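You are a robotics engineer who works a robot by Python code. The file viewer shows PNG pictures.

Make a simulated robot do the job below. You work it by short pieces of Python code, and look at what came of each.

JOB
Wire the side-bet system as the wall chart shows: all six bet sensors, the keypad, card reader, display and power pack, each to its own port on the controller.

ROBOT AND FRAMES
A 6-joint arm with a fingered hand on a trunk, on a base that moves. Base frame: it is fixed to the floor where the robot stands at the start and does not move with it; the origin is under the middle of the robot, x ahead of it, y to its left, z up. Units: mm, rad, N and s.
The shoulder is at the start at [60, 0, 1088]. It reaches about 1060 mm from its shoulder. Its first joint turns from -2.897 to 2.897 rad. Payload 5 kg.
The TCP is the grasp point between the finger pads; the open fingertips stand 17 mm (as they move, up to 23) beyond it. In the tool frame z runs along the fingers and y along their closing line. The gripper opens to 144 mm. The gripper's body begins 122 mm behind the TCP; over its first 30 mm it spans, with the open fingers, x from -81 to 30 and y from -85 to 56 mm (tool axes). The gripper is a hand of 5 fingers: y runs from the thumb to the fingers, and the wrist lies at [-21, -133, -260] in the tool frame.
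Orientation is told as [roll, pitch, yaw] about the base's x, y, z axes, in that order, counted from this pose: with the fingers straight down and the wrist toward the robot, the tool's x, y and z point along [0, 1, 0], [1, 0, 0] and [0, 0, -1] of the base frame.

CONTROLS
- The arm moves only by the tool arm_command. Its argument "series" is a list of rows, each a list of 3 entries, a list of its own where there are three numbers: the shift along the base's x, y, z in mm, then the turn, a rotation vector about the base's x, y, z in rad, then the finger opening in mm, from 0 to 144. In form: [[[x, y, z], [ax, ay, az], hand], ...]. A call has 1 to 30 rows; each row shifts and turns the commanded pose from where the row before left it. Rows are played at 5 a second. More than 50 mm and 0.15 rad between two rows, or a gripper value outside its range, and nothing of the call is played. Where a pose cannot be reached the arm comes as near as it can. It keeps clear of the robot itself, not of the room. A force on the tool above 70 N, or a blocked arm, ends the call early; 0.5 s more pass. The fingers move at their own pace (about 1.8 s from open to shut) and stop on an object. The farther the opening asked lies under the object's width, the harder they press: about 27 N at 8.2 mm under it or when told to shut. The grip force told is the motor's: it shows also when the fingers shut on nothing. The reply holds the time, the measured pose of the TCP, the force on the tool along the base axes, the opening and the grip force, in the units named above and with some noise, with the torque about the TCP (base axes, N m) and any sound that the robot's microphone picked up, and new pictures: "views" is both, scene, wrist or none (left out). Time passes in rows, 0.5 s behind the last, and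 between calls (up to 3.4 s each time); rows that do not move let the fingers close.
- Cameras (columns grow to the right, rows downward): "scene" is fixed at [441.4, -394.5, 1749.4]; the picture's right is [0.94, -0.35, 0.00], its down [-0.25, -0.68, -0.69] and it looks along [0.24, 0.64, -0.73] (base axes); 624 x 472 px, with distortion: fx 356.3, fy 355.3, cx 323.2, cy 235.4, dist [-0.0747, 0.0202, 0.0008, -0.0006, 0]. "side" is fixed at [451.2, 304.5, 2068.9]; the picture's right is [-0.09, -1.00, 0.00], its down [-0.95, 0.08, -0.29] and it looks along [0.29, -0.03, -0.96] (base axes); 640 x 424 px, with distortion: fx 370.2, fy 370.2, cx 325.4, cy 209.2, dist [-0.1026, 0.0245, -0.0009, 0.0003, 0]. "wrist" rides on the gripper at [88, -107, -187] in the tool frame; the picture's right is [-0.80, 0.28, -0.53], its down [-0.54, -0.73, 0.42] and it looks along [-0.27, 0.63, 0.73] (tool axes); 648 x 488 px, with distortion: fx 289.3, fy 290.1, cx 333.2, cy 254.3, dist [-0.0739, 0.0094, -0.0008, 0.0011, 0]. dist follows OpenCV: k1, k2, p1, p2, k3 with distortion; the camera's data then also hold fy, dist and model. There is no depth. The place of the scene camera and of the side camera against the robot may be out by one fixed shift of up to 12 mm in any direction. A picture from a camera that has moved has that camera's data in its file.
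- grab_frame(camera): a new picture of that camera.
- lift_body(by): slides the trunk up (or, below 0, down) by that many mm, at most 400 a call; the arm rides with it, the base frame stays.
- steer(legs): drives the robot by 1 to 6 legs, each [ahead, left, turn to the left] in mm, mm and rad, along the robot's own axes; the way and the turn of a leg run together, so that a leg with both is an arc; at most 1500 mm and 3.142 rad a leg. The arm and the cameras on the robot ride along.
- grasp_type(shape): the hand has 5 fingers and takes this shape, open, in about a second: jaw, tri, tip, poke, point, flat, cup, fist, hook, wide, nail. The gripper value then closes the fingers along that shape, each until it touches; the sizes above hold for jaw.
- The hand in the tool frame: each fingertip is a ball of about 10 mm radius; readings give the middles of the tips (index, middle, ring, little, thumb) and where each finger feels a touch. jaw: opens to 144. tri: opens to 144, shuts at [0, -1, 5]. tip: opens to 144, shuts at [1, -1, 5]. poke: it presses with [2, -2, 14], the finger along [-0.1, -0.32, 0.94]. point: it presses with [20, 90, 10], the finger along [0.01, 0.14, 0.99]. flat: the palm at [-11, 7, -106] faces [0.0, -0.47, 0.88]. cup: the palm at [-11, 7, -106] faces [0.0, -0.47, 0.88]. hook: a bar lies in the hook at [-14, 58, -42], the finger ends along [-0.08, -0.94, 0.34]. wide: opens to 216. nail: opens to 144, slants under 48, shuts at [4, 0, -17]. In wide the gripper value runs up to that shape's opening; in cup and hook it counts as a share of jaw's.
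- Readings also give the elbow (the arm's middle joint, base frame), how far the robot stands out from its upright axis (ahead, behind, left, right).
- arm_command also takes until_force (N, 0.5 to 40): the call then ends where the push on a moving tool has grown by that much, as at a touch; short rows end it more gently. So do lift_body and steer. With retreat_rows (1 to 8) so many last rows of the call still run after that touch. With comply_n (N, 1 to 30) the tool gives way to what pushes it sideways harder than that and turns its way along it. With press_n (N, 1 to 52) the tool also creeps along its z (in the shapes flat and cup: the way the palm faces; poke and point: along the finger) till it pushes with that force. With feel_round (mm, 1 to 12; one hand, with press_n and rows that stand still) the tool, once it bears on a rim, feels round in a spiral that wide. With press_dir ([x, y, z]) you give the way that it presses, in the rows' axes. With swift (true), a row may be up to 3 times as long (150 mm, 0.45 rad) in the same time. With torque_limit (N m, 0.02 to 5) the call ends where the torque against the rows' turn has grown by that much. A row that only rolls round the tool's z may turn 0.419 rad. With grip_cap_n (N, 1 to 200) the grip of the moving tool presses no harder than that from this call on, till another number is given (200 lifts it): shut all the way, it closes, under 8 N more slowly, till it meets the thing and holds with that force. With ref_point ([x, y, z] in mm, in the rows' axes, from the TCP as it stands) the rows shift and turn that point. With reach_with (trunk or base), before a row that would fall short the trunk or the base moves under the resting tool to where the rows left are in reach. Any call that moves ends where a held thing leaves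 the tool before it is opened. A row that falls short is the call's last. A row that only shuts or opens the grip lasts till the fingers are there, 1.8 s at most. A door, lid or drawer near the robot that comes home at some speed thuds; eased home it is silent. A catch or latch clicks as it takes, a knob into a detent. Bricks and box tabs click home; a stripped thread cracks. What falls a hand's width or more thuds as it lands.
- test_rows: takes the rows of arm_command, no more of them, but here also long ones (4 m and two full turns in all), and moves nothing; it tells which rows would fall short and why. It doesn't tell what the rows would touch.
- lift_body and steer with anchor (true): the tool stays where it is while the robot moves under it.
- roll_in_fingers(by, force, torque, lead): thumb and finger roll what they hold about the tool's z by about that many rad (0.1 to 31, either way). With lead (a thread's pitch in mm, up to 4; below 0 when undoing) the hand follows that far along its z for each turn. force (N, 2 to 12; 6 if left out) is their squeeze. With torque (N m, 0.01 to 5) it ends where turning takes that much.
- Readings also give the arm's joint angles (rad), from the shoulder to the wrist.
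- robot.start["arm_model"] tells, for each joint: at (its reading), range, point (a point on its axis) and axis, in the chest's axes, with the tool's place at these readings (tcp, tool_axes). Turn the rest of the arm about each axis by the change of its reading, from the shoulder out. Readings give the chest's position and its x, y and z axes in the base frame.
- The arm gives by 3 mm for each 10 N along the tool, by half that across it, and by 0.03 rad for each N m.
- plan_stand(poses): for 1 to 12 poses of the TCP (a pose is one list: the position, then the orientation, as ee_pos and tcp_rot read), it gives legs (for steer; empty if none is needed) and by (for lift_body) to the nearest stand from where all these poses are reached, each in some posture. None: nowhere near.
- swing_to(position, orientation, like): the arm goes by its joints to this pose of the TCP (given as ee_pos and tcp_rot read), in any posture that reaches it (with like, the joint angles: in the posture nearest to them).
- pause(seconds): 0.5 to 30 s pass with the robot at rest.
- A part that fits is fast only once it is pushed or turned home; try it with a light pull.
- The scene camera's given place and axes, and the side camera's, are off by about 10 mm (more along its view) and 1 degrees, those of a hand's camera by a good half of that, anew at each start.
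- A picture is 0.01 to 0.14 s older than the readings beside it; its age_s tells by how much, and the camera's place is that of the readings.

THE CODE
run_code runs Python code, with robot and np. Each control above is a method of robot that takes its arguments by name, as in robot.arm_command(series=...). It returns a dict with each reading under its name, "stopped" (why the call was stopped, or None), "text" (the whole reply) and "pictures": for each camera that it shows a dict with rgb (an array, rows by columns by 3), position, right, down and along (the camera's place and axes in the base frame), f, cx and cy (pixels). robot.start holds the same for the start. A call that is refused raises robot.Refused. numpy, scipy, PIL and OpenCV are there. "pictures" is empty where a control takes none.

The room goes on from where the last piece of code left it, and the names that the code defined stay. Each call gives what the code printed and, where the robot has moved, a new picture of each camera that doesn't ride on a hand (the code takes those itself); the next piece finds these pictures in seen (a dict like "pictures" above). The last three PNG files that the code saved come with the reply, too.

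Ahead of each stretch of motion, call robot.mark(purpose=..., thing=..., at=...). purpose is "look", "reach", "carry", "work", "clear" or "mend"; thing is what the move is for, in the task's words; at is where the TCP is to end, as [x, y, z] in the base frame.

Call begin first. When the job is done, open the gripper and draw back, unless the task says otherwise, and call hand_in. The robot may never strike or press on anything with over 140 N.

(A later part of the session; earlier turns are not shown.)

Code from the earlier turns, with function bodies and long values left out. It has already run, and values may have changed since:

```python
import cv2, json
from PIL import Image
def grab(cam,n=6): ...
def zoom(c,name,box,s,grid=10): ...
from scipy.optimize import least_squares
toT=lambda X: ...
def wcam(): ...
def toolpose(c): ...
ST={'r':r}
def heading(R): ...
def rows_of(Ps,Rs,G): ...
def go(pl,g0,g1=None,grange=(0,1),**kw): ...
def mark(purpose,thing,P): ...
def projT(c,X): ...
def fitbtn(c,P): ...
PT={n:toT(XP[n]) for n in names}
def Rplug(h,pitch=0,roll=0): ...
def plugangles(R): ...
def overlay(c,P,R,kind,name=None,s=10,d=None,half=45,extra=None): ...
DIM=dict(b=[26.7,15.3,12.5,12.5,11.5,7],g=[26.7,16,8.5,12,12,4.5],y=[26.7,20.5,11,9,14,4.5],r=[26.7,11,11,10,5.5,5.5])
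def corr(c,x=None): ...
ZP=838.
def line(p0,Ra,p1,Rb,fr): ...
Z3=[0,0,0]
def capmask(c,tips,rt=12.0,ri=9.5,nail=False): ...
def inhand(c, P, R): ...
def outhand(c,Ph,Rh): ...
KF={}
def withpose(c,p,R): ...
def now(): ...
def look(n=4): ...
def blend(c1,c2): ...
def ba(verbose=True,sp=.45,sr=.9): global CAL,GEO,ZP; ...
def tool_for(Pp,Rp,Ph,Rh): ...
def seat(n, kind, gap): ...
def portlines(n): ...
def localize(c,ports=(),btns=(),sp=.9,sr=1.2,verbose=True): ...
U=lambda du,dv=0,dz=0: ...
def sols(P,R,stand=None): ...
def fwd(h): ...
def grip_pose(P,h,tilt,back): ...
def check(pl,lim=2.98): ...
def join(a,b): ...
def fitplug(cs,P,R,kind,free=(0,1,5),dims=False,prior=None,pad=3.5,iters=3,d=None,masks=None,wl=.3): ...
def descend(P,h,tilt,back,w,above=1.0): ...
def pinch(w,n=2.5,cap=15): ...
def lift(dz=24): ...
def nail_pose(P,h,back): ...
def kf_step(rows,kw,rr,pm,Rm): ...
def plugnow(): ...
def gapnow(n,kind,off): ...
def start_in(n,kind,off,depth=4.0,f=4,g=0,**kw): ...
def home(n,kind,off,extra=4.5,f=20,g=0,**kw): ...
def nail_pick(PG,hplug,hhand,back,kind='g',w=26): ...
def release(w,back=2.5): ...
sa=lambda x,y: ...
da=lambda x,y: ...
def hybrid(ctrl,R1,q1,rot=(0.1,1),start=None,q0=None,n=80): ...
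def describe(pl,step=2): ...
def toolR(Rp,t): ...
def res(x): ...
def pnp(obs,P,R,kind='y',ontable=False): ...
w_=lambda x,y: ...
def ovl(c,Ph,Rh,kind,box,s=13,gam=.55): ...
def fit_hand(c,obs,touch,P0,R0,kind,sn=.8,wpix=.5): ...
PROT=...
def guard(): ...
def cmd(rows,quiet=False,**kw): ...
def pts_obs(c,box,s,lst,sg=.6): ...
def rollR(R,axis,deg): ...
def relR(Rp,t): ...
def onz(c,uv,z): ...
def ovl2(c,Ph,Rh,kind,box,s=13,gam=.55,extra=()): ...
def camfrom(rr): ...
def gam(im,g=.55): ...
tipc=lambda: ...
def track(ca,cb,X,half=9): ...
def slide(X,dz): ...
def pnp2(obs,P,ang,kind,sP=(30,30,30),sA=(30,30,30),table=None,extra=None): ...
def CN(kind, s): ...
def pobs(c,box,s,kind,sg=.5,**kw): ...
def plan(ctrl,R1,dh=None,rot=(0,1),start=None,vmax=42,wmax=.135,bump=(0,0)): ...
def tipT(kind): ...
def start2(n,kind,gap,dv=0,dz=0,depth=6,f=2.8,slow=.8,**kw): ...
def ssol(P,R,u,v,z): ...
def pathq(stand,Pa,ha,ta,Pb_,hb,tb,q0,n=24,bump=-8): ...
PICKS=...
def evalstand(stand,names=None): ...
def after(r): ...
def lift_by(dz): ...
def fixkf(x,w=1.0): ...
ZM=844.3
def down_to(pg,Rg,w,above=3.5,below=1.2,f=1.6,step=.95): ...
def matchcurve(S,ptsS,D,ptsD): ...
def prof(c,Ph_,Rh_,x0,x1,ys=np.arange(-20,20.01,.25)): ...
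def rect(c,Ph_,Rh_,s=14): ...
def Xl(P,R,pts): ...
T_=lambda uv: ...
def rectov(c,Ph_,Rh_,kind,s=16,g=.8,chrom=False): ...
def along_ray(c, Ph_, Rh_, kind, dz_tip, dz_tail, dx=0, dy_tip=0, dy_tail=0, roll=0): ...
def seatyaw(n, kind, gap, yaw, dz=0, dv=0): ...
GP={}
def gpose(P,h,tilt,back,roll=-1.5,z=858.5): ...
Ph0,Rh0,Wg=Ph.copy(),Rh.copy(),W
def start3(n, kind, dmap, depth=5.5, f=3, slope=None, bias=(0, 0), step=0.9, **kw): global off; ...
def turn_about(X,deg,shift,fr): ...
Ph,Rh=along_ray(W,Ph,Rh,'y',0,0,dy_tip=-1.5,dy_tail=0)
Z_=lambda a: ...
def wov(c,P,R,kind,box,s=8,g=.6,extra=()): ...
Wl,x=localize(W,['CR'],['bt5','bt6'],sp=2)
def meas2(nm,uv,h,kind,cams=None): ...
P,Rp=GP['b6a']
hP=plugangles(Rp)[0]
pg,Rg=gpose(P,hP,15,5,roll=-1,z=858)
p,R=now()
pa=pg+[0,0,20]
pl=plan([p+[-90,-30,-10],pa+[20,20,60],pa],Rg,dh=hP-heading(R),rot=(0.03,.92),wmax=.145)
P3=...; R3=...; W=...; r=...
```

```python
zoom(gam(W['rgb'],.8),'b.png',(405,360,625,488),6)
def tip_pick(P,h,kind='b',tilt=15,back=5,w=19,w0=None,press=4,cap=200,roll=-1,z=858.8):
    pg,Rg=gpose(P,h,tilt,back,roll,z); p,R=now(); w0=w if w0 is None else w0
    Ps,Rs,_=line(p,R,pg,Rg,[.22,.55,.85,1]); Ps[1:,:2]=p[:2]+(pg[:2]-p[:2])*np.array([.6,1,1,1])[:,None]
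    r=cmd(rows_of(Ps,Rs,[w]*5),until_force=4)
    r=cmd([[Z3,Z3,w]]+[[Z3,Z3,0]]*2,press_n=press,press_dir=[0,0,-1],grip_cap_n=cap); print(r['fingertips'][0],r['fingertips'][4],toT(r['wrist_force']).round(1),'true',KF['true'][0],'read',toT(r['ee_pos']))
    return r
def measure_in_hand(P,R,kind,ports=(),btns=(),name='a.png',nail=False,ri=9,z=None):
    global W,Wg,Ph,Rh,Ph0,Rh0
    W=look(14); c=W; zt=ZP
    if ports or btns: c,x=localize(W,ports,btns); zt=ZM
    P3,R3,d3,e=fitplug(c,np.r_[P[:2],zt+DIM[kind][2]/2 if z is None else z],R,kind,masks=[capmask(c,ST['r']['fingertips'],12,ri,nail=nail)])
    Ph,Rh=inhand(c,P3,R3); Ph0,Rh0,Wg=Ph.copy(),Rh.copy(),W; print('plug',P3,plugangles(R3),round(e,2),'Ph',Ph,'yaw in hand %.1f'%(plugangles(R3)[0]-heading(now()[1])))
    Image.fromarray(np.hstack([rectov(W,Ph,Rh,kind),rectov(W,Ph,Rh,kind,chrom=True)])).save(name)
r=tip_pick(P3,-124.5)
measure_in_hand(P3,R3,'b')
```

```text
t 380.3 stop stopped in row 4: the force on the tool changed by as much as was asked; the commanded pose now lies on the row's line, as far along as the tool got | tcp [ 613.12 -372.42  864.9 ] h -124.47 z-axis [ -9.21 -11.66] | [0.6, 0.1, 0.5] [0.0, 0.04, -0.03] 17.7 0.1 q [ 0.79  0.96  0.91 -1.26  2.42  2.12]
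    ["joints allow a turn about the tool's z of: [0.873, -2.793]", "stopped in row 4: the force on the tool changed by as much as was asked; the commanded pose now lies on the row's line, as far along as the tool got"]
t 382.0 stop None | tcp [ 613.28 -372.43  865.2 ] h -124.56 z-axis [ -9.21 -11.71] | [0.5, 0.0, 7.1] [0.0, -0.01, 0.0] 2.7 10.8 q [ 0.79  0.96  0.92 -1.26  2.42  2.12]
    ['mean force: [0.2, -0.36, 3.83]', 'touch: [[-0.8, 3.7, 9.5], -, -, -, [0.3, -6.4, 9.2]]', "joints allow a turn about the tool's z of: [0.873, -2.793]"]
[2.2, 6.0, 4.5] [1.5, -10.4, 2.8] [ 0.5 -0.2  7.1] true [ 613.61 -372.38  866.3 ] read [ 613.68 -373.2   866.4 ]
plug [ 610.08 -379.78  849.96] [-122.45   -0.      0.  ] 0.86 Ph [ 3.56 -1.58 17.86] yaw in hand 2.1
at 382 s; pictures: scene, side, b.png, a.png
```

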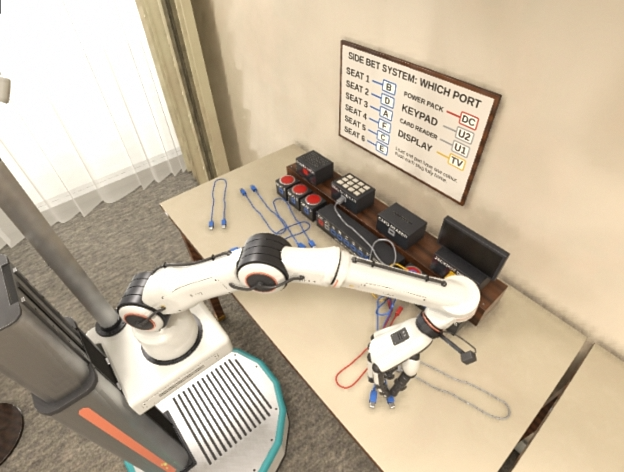

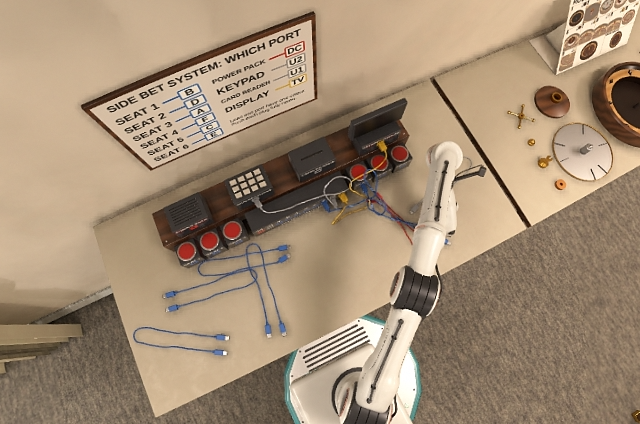

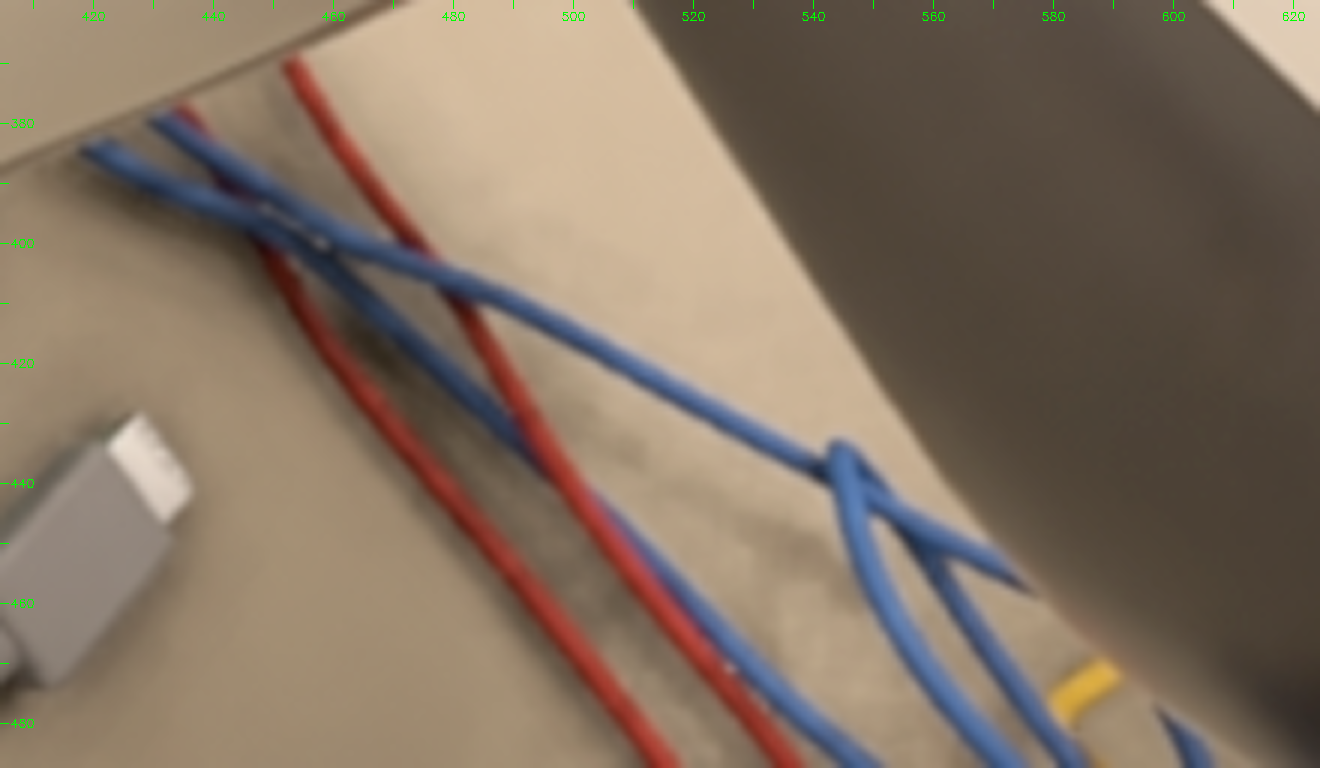

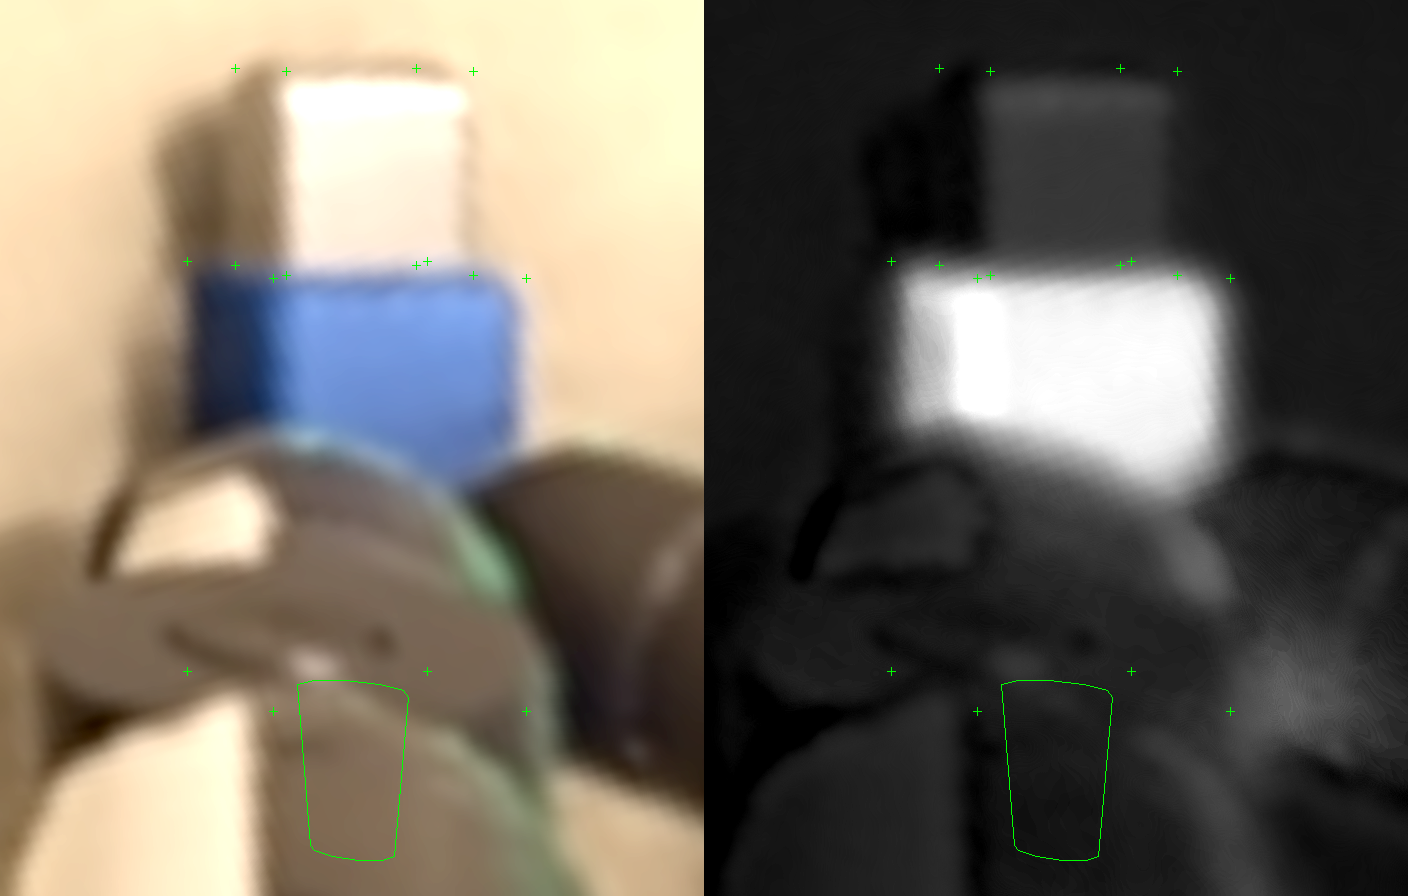

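```python
def tip_pick(P,h,kind='b',tilt=15,back=5,w=22,press=4,cap=200,roll=-1,z=858.8,fr=(.22,.55,.85,1)):
    pg,Rg=gpose(P,h,tilt,back,roll,z); p,R=now()
    Ps,Rs,_=line(p,R,pg,Rg,list(fr)); Ps[1:,:2]=p[:2]+(pg[:2]-p[:2])*np.array([.6]+[1]*(len(fr)-1))[:,None]
    r=cmd(rows_of(Ps,Rs,[w]*len(Ps)),until_force=4)
    if r['stopped'] and now()[0][2]>z+3.2: print('   stopped high'); return None
    r=cmd([[Z3,Z3,w]]+[[Z3,Z3,0]]*2,press_n=press,press_dir=[0,0,-1],grip_cap_n=cap); print(r['fingertips'][0],r['fingertips'][4],toT(r['wrist_force']).round(1),'true',KF['true'][0],'read',toT(r['ee_pos']))
    return r
mark('mend','seat 6 lead, first plug',pg)
r=cmd([[U(0,0,3),Z3,22],[Z3,Z3,22],[Z3,Z3,22]]); print(r['fingertips'])
P3=np.array([610.2,-379.7,850.]); R3=Rplug(-123.5)
r=tip_pick(P3,-123.8,fr=(.35,.75,1))
if r: measure_in_hand(P3,R3,'b')
```

```text
t 383.1 stop None | tcp [ 613.28 -372.38  867.41] h -124.58 z-axis [ -9.22 -11.72] | [0.0, 0.2, -0.5] [0.03, 0.02, -0.02] 22.1 0.1 q [ 0.79  0.96  0.92 -1.26  2.42  2.12]
    ['mean force: [-0.01, 0.01, -0.04]', "joints allow a turn about the tool's z of: [0.873, -2.793]"]
[[1.2, 20.0, 5.5], [-12.7, -4.9, -67.1], [-36.6, -10.5, -78.2], [-52.5, -12.3, -88.2], [-0.9, -23.4, 5.4]]
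t 384.0 stop None | tcp [ 612.95 -372.96  858.82] h -123.78 z-axis [ -9.09 -11.77] | [0.6, 0.4, 1.3] [0.01, -0.06, 0.0] 22.5 0.1 q [ 0.79  0.96  0.93 -1.25  2.38  2.14]
    ['touch: [-, -, -, -, [-7.4, -24.6, 16.8]]', "joints allow a turn about the tool's z of: [0.873, -2.793]"]
t 386.1 stop None | tcp [ 612.86 -372.82  857.7 ] h -123.76 z-axis [ -9.08 -11.79] | [0.2, -0.1, 2.9] [0.0, -0.04, -0.01] 9.5 27.0 q [ 0.79  0.96  0.93 -1.24  2.38  2.14]
    ['mean force: [0.83, -0.08, 3.17]', 'touch: [[1.8, 7.9, 4.5], -, -, -, [-0.1, -9.7, 6.4]]', "joints allow a turn about the tool's z of: [0.873, -2.793]"]
[1.8, 15.1, 6.4] [0.4, -16.0, 4.1] [ 0.2 -0.2  2.9] true [ 612.84 -372.44  858.62] read [ 612.8  -372.44  858.6 ]
plug [ 608.28 -378.1   849.96] [-120.03   -0.      0.  ] 1.22 Ph [ 4.74  0.48 10.25] yaw in hand 3.7
at 386 s; pictures: scene, side, a.png
```

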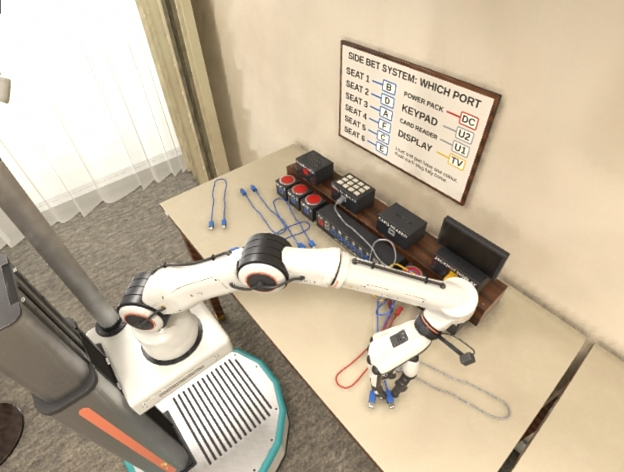

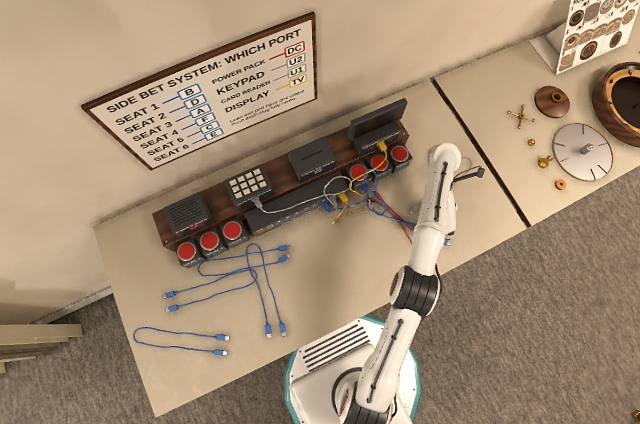

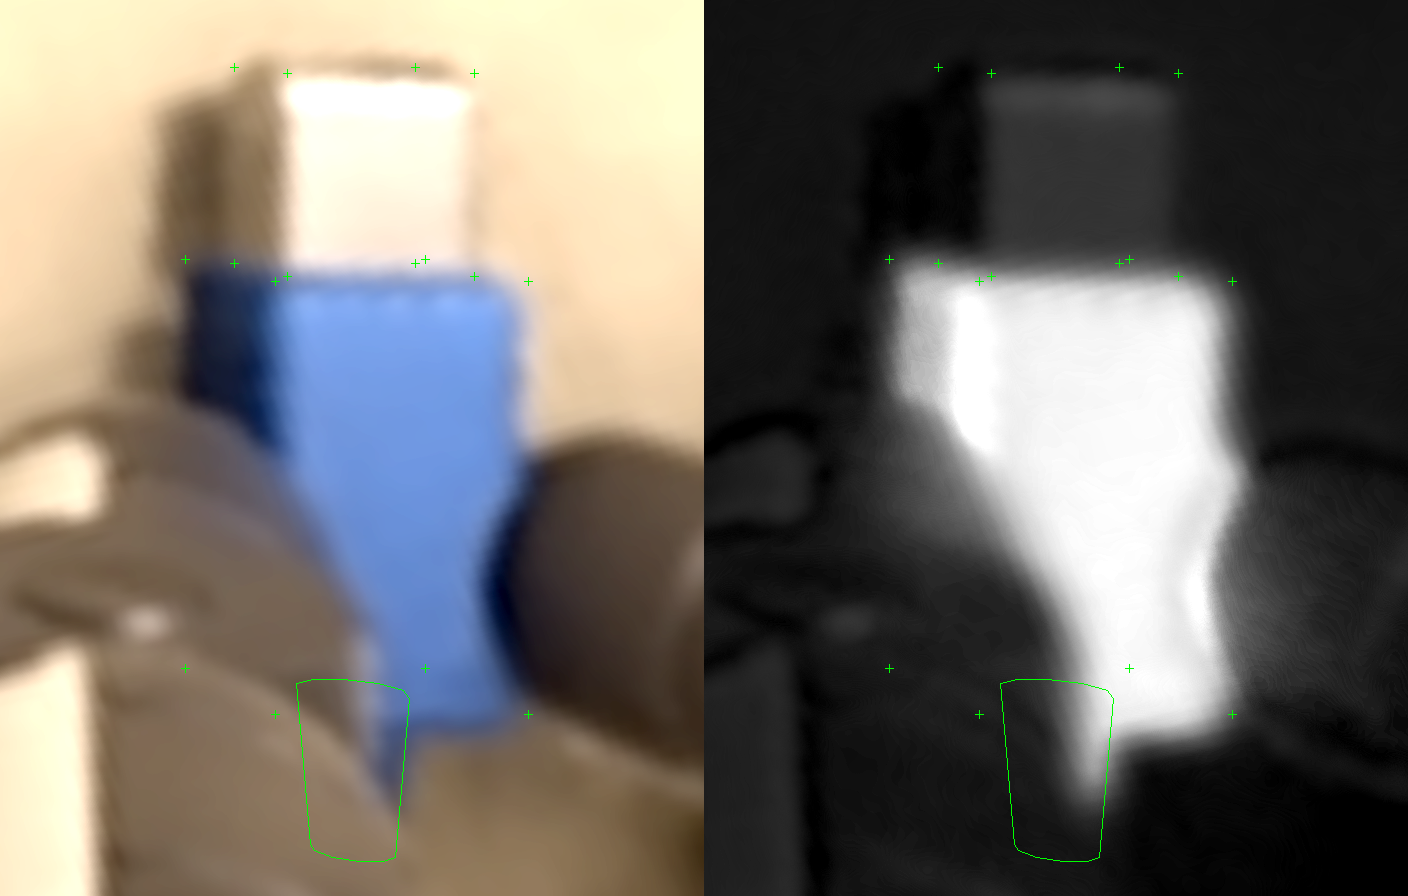

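```python
Ph,Rh=along_ray(W,Ph,Rh,'b',0,0,dy_tail=-.5)
def prestop(n,kind,gap=40,yaw=0,dz=4,dv=0): return tool_for(seatyaw(n,kind,gap,yaw,dz,dv),Rplug(yaw),Ph,Rh)
def at_port(n,kind,ports,btns,nail=False,sp=1.2):
    global W,Wl,x
    W=look(14); Wl,x=localize(W,ports,btns,sp=sp)
    P0_,R0_=outhand(W,Ph,Rh); P_,R_,d_,e_=fitplug(W,P0_,R0_,kind,masks=[capmask(W,ST['r']['fingertips'],12,9,nail=nail)])
    dl=R0_.T@(P_-P0_); dy=plugangles(R_)[0]-plugangles(R0_)[0]; print('in-hand change by fit',dl.round(2),'yaw %.1f'%dy,'tip dy %.2f'%(dl[1]+np.radians(dy)*(DIM[kind][0]/2+DIM[kind][3])),round(e_,2),ST['r']['fingertips'][0],ST['r']['fingertips'][4])
    Image.fromarray(np.hstack([rectov(W,Ph,Rh,kind),rectov(W,Ph,Rh,kind,chrom=True)])).save('a.png')
    im=gam(W['rgb'],.7); s=1.6; im=cv2.resize(im,None,fx=s,fy=s,interpolation=cv2.INTER_CUBIC)
    m=projT(Wl,PT[n]); bx=(int(m[0])-25,int(m[1])-25,int(m[0])+25,int(m[1])+25); z=ovl2(Wl,Ph,Rh,kind,bx,9,.7,portlines(n))
    im[-450:,-450:]=z; Image.fromarray(im).save('c.png')
pt,Rt=prestop('S6','b',40,1.5); p,R=now(); print(pt,heading(Rt))
pl=plan([p+[0,0,45],[680,-365,925],pt+[-50,-3,15],pt],Rt,dh=heading(Rt)-heading(R),rot=(.08,.95),wmax=.14)
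if check(pl):
    mark('carry','seat 6 lead plug to Seat 6 sensor',tool_for(seat('S6','b',-12.5),Rplug(0),Ph,Rh)[0])
    r=go(pl,0); at_port('S6','b',['S6','S5'],['bt5','bt6'])
```

```text
[ 798.06 -348.52  891.25] -2.869505453323062
rows 18 maxerr 0.0 max dq 0.13 qmax [ 0.79  0.96  1.75 -0.99  2.45  2.14] qmin [ 0.61  0.39  0.9  -1.31  0.64  1.51] end [ 0.65  0.46  1.68 -0.99  0.65  1.51]
t 390.2 stop None | tcp [ 798.21 -348.48  890.84] h -2.89 z-axis [14.82 -1.7 ] | [-0.6, -0.3, 0.6] [-0.02, 0.0, -0.02] 9.8 12.2 q [ 0.65  0.46  1.69 -1.    0.65  1.52]
    ['touch: [[2.2, 7.9, 5.8], -, -, -, [1.8, -6.7, 3.1]]', "joints allow a turn about the tool's z of: [1.571, -0.524]"]
loc [ 0.34  1.83  0.43 -0.01 -0.05 -0.01] {'S6': [-8.0, 35.3], 'S5': [10.9, -4.0], 'bt5': [-0.1, 0.1], 'bt6': [0.1, -0.0]}
in-hand change by fit [ 1.22  0.4  -0.  ] yaw -10.7 tip dy -4.40 1.34 [1.4, 15.6, 6.6] [1.9, -16.2, 3.7]
at 390 s; pictures: scene, side, a.png, c.png
```

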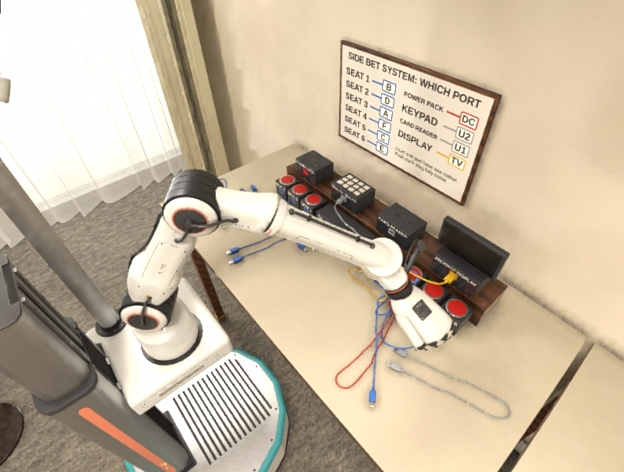

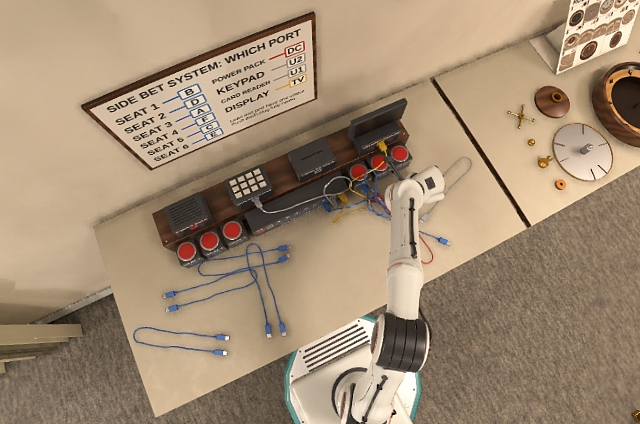

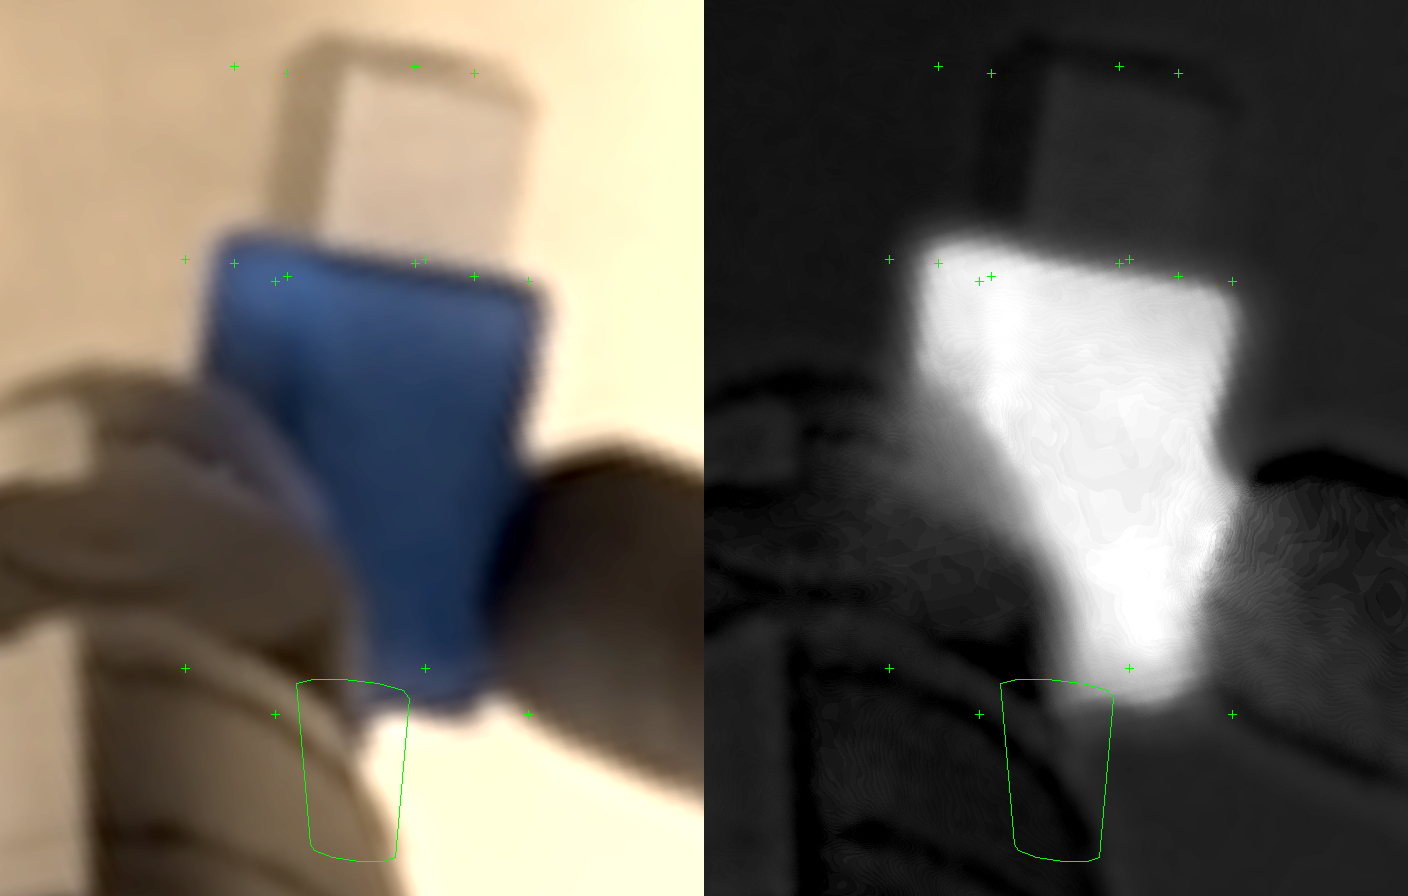

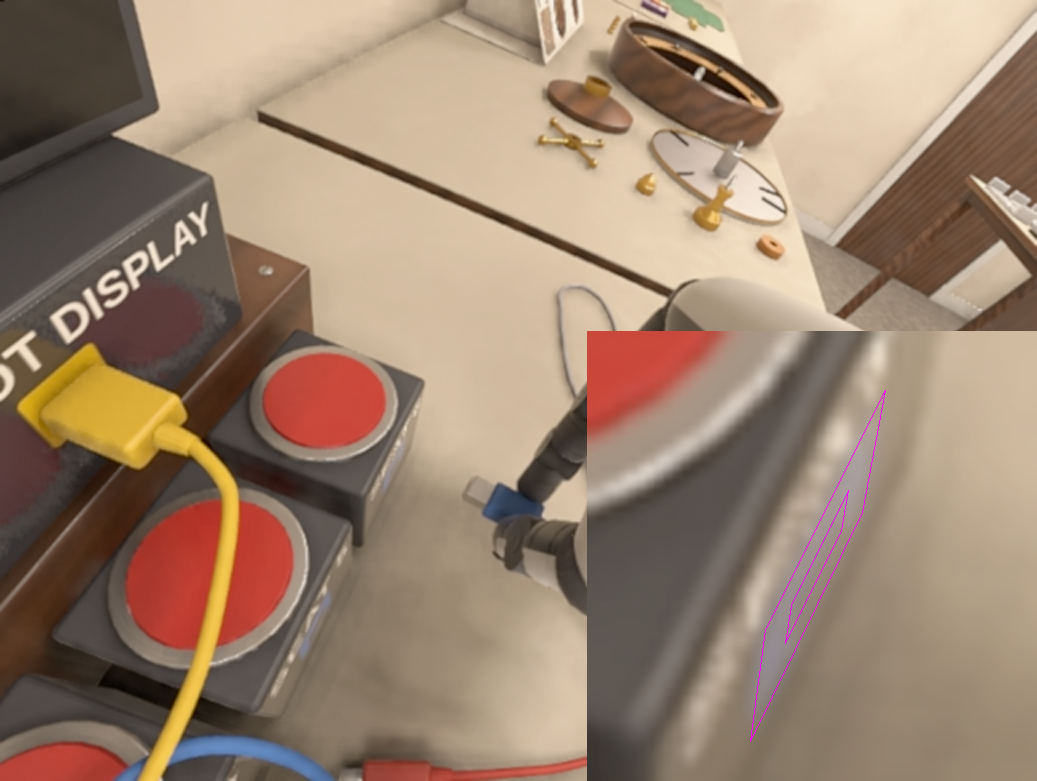

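```python
print({k:PT[k].round(1) for k in ('S4','S5','S6','bt4','bt5','bt6')})
m=capmask(W,ST['r']['fingertips'],12,9); P0_,R0_=outhand(W,Ph,Rh)
for fr in ((0,1,5),(0,1,4,5),(0,1,3,4,5)):
    for wl in (.3,1.):
        P_,R_,d_,e_=fitplug(W,P0_+R0_@[1.2,.2,0],R0_@Rplug(-9.5),'b',free=fr,masks=[m],wl=wl); print(fr,wl,(R0_.T@(P_-P0_)).round(2),plugangles(R0_.T@R_).round(1),round(e_,3))
Ph1=Ph+Rh@[1.1,.2,0]; Rh1=Rh@Rplug(-9.3)
Image.fromarray(np.hstack([rectov(W,Ph1,Rh1,'b'),rectov(Wg,Ph0,Rh0,'b')])).save('a.png')
```

```text
{'S4': array([ 871.2, -189.6,  878.6]), 'S5': array([ 871.1, -269.3,  878.6]), 'S6': array([ 870.9, -349.2,  878.6]), 'bt4': array([ 905.7, -189.6,  916.2]), 'bt5': array([ 905.6, -269.3,  916.2]), 'bt6': array([ 905.4, -349.2,  916.2])}
(0, 1, 5) 0.3 [ 1.22  0.4  -0.  ] [-10.7  -0.    0. ] 1.342
(0, 1, 5) 1.0 [ 1.15  0.4  -0.  ] [-9.2 -0.   0. ] 1.492
(0, 1, 4, 5) 0.3 [ 1.2   0.39 -0.  ] [-9.8  1.9  0. ] 1.342
(0, 1, 4, 5) 1.0 [ 1.06  0.4  -0.  ] [-7.7  2.9 -0.1] 1.491
(0, 1, 3, 4, 5) 0.3 [ 1.23  0.53 -0.  ] [-9.9  2.  -4.8] 1.345
(0, 1, 3, 4, 5) 1.0 [1.05 0.36 0.  ] [-7.7  3.  -4.6] 1.502
at 390 s; pictures: a.png
```

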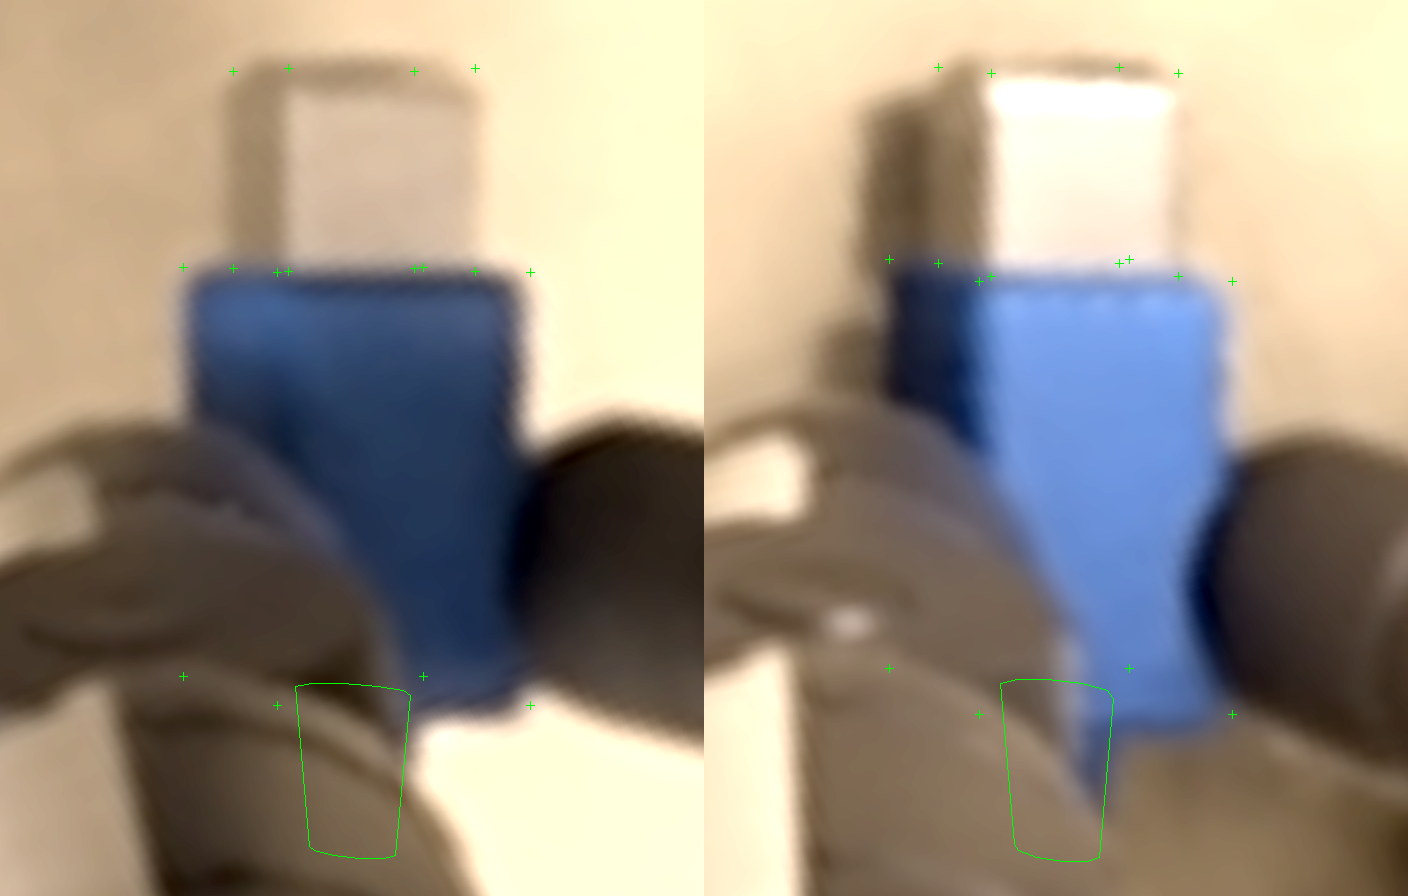

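```python
Ph,Rh=Ph1,Rh1; dmap=x[:3].copy()
def close_in(n,kind,dmap,gap=6,yaw=0,dz=0,dv=0,fr=(.2,.5,.8,.95,1)):
    pt,Rt=prestop(n,kind,gap,yaw,dz,dv); p,R=now(); pt=pt-dmap-(KF['true'][0]-p)*.5
    Ps,Rs,_=line(p,R,pt,Rt,list(fr)); f2=np.minimum(1,np.r_[0,fr]*1.35); Ps[:,1:]=p[1:]+(pt[1:]-p[1:])*f2[:,None]
    return cmd(rows_of(Ps,Rs,[0]*len(Ps)))
r=close_in('S6','b',dmap); at_port('S6','b',[],['bt5','bt6'],sp=1.5); print((tipT('b')+x[:3]-PT['S6']).round(1))
```

```text
t 391.9 stop None | tcp [ 830.57 -350.86  886.46] h 4.91 z-axis [14.92  0.34] | [-0.8, -0.1, -0.6] [0.0, -0.02, 0.02] 9.9 12.0 q [ 0.65  0.51  1.61 -0.88  0.56  1.35]
    ['touch: [[2.5, 8.0, 5.7], -, -, -, [1.1, -7.6, 5.0]]', "joints allow a turn about the tool's z of: [1.396, -0.349]"]
loc [-0.34  0.49 -0.06 -0.01 -0.   -0.  ] {'bt5': [-0.7, 0.3], 'bt6': [0.0, 0.0]}
in-hand change by fit [-0.5  -0.13  0.  ] yaw 4.1 tip dy 1.70 1.49 [1.4, 15.6, 6.6] [1.9, -16.2, 3.7]
[-6.5 -0.9 -1.2]
at 392 s; pictures: scene, side, a.png, c.png
```

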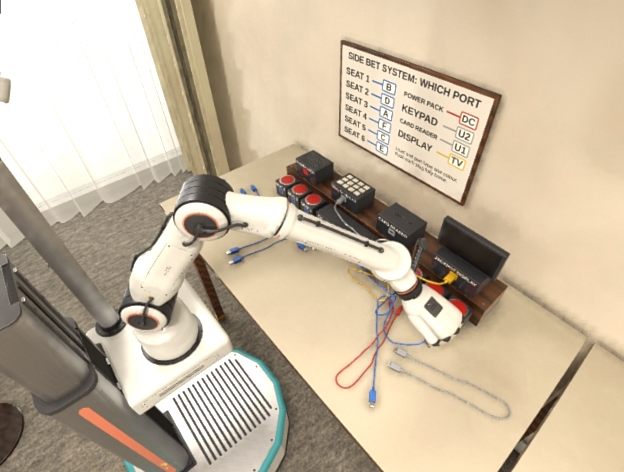

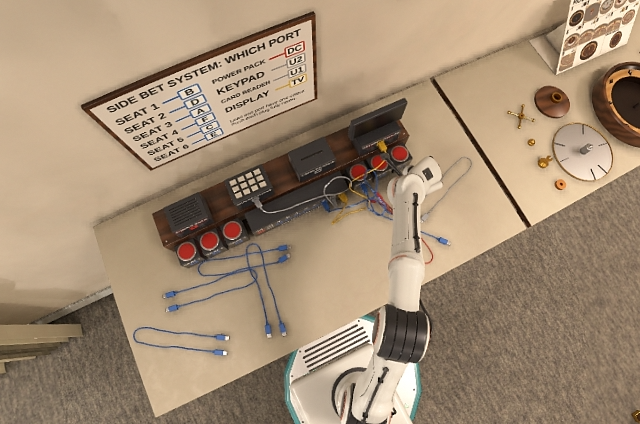

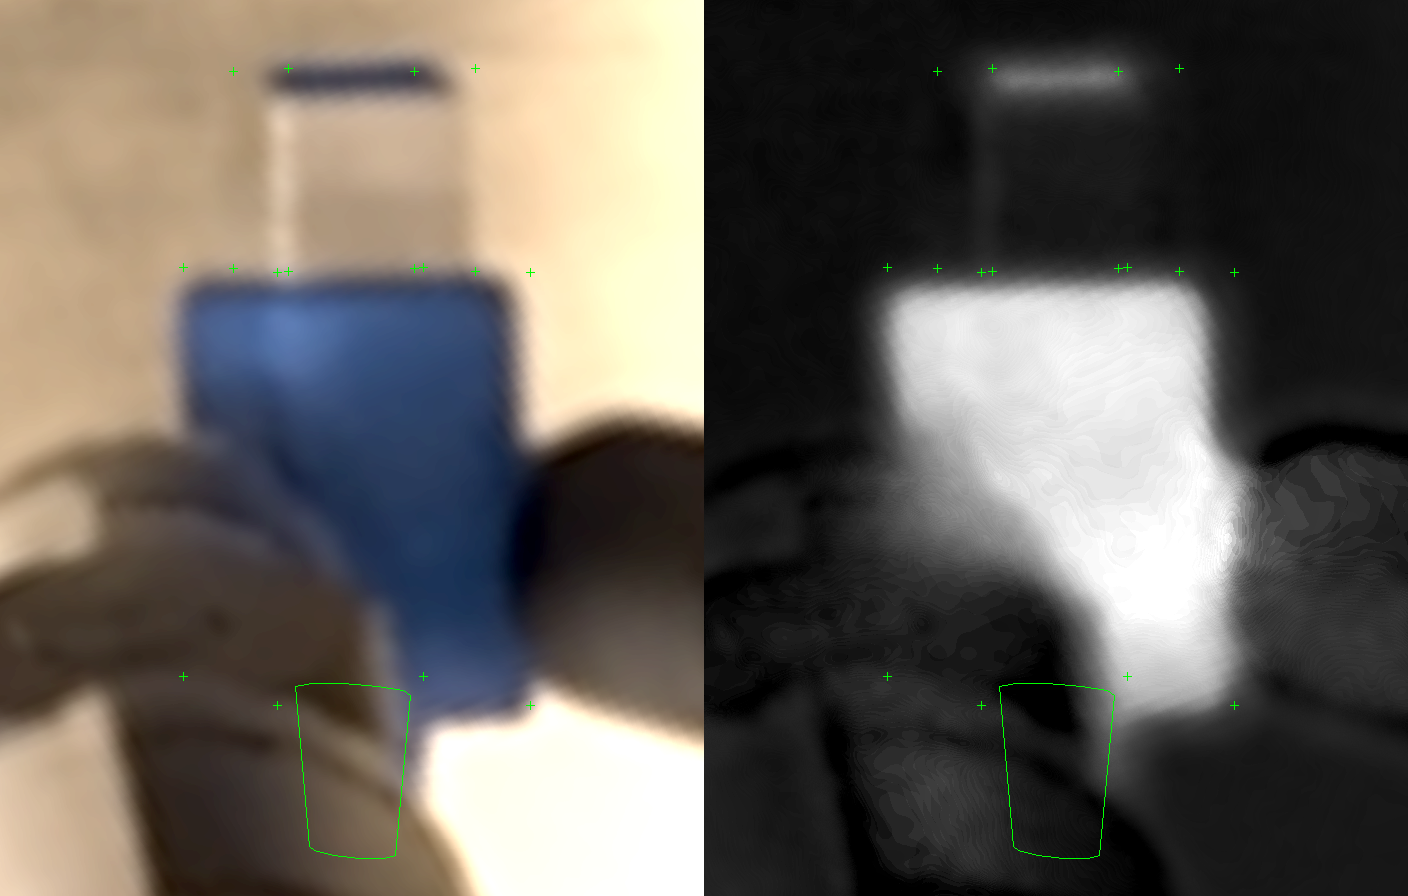

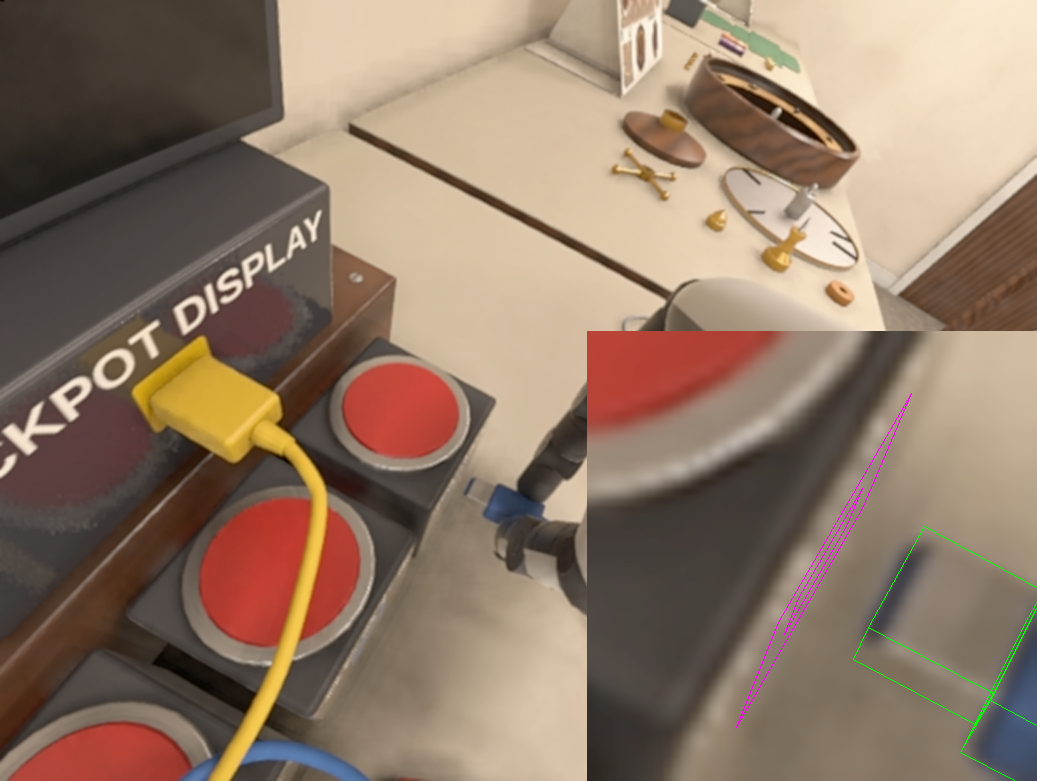

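```python
for n in ('bt5','bt6'): print(fitbtn(W,PT[n]))
print(KF['p'],KF['true'][0],toT(ST['r']['ee_pos']),toolpose(wcam())[0])
```

```text
(array([ 905.69, -270.13,  916.17]), array([176.69, 353.56]), np.float64(25.16952363235623), np.float64(5.675355205140962))
(array([ 905.8 , -349.69,  916.17]), array([251.5 , 254.05]), np.float64(25.01841480494301), np.float64(0.2010299130821596))
[ 830.57 -350.86  886.46] [ 830.73 -350.58  886.1 ] [ 830.52 -350.56  885.6 ] [ 831.49 -349.94  886.17]
at 392 s; pictures: none, as the robot has not moved
```

```python
def fitbtn(c,P):
    P=np.array(P,float); a=np.linspace(0,2*np.pi,72,endpoint=False); circ=np.stack([np.cos(a),np.sin(a),0*a],1); rad=25.1
    f=c['rgb'].astype(np.float32); red=f[...,0]-f[...,1]
    for k in range(3):
        rs=np.arange(19,33,.25) if k else np.arange(14,36,.25); X=P+rs[None,:,None]*circ[:,None,:]; uv=projT(c,X).astype(np.float32)
        pr=cv2.remap(red,uv[...,0],uv[...,1],cv2.INTER_LINEAR); lv=np.median(pr[:,:8]); th=lv*.55+8; pts=[]
        for i in range(len(a)):
            j=np.argmax(pr[i]<th)
            if j>0 and pr[i,max(0,j-12):j].max()>.85*lv: pts.append(P+circ[i]*(rs[j-1]+.25*(pr[i,j-1]-th)/(pr[i,j-1]-pr[i,j])))
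        pts=np.array(pts)
        if len(pts)<12: return P,projT(c,P),0,9.
        so=least_squares(lambda p:np.linalg.norm(pts[:,:2]-p[:2],axis=1)-p[2],[P[0],P[1],rad],loss='cauchy',f_scale=.25)
        P[:2]=so.x[:2];rad=so.x[2]
    good=(np.abs(so.fun)<.6).sum()/len(a)
    return P,projT(c,P),rad,(1.48*np.median(np.abs(so.fun)) if good>.62 else 9.)
if 'fitbtn' in PROT: PROT['fitbtn']=fitbtn
Wl,x=localize(W,[],['bt5','bt6'],sp=1.2)
Ph,Rh=along_ray(W,Ph,Rh,'b',0,0,dx=-.3,dy_tip=1.15,dy_tail=-.7)
mark('work','push seat 6 lead plug into Seat 6 sensor',now()[0]+[22,0,0])
r=start3('S6','b',x[:3]*[1,1,.9],depth=6,f=3)
W=look(8); Image.fromarray(np.hstack([rectov(W,Ph,Rh,'b'),rectov(W,Ph,Rh,'b',chrom=True)])).save('a.png')
```

```text
loc [-0.35  0.84  0.38  0.04 -0.04 -0.28] {'bt5': [-0.1, -0.0], 'bt6': [0.2, 0.0]}
   tip [ 864.1 -348.6  877.8] yaw 2.4 first step [ 4.22 -0.68  0.78]
t 394.8 stop stopped in row 12: the force on the tool changed by as much as was asked; the commanded pose now lies on the row's line, as far along as the tool got | tcp [ 840.14 -352.    887.45] h 4.88 z-axis [14.92  0.32] | [0.2, -2.5, -1.0] [-0.04, 0.02, -0.06] 10.4 25.3 q [ 0.64  0.54  1.57 -0.88  0.59  1.33]
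    ['touch: [[4.9, 9.2, 6.4], -, -, -, [1.4, -7.1, 3.9]]', "joints allow a turn about the tool's z of: [1.396, -0.349]", "stopped in row 12: the force on the tool changed by as much as was asked; the commanded pose now lies on the row's line, as far along as the tool got"]
   rows 12 force [-0.7 -2.4 -1. ] tip-port [ 2.5 -1.9  0.5] [4.2, 14.7, 5.7] [2.5, -15.0, 3.8]
at 395 s; pictures: scene, side, a.png
```

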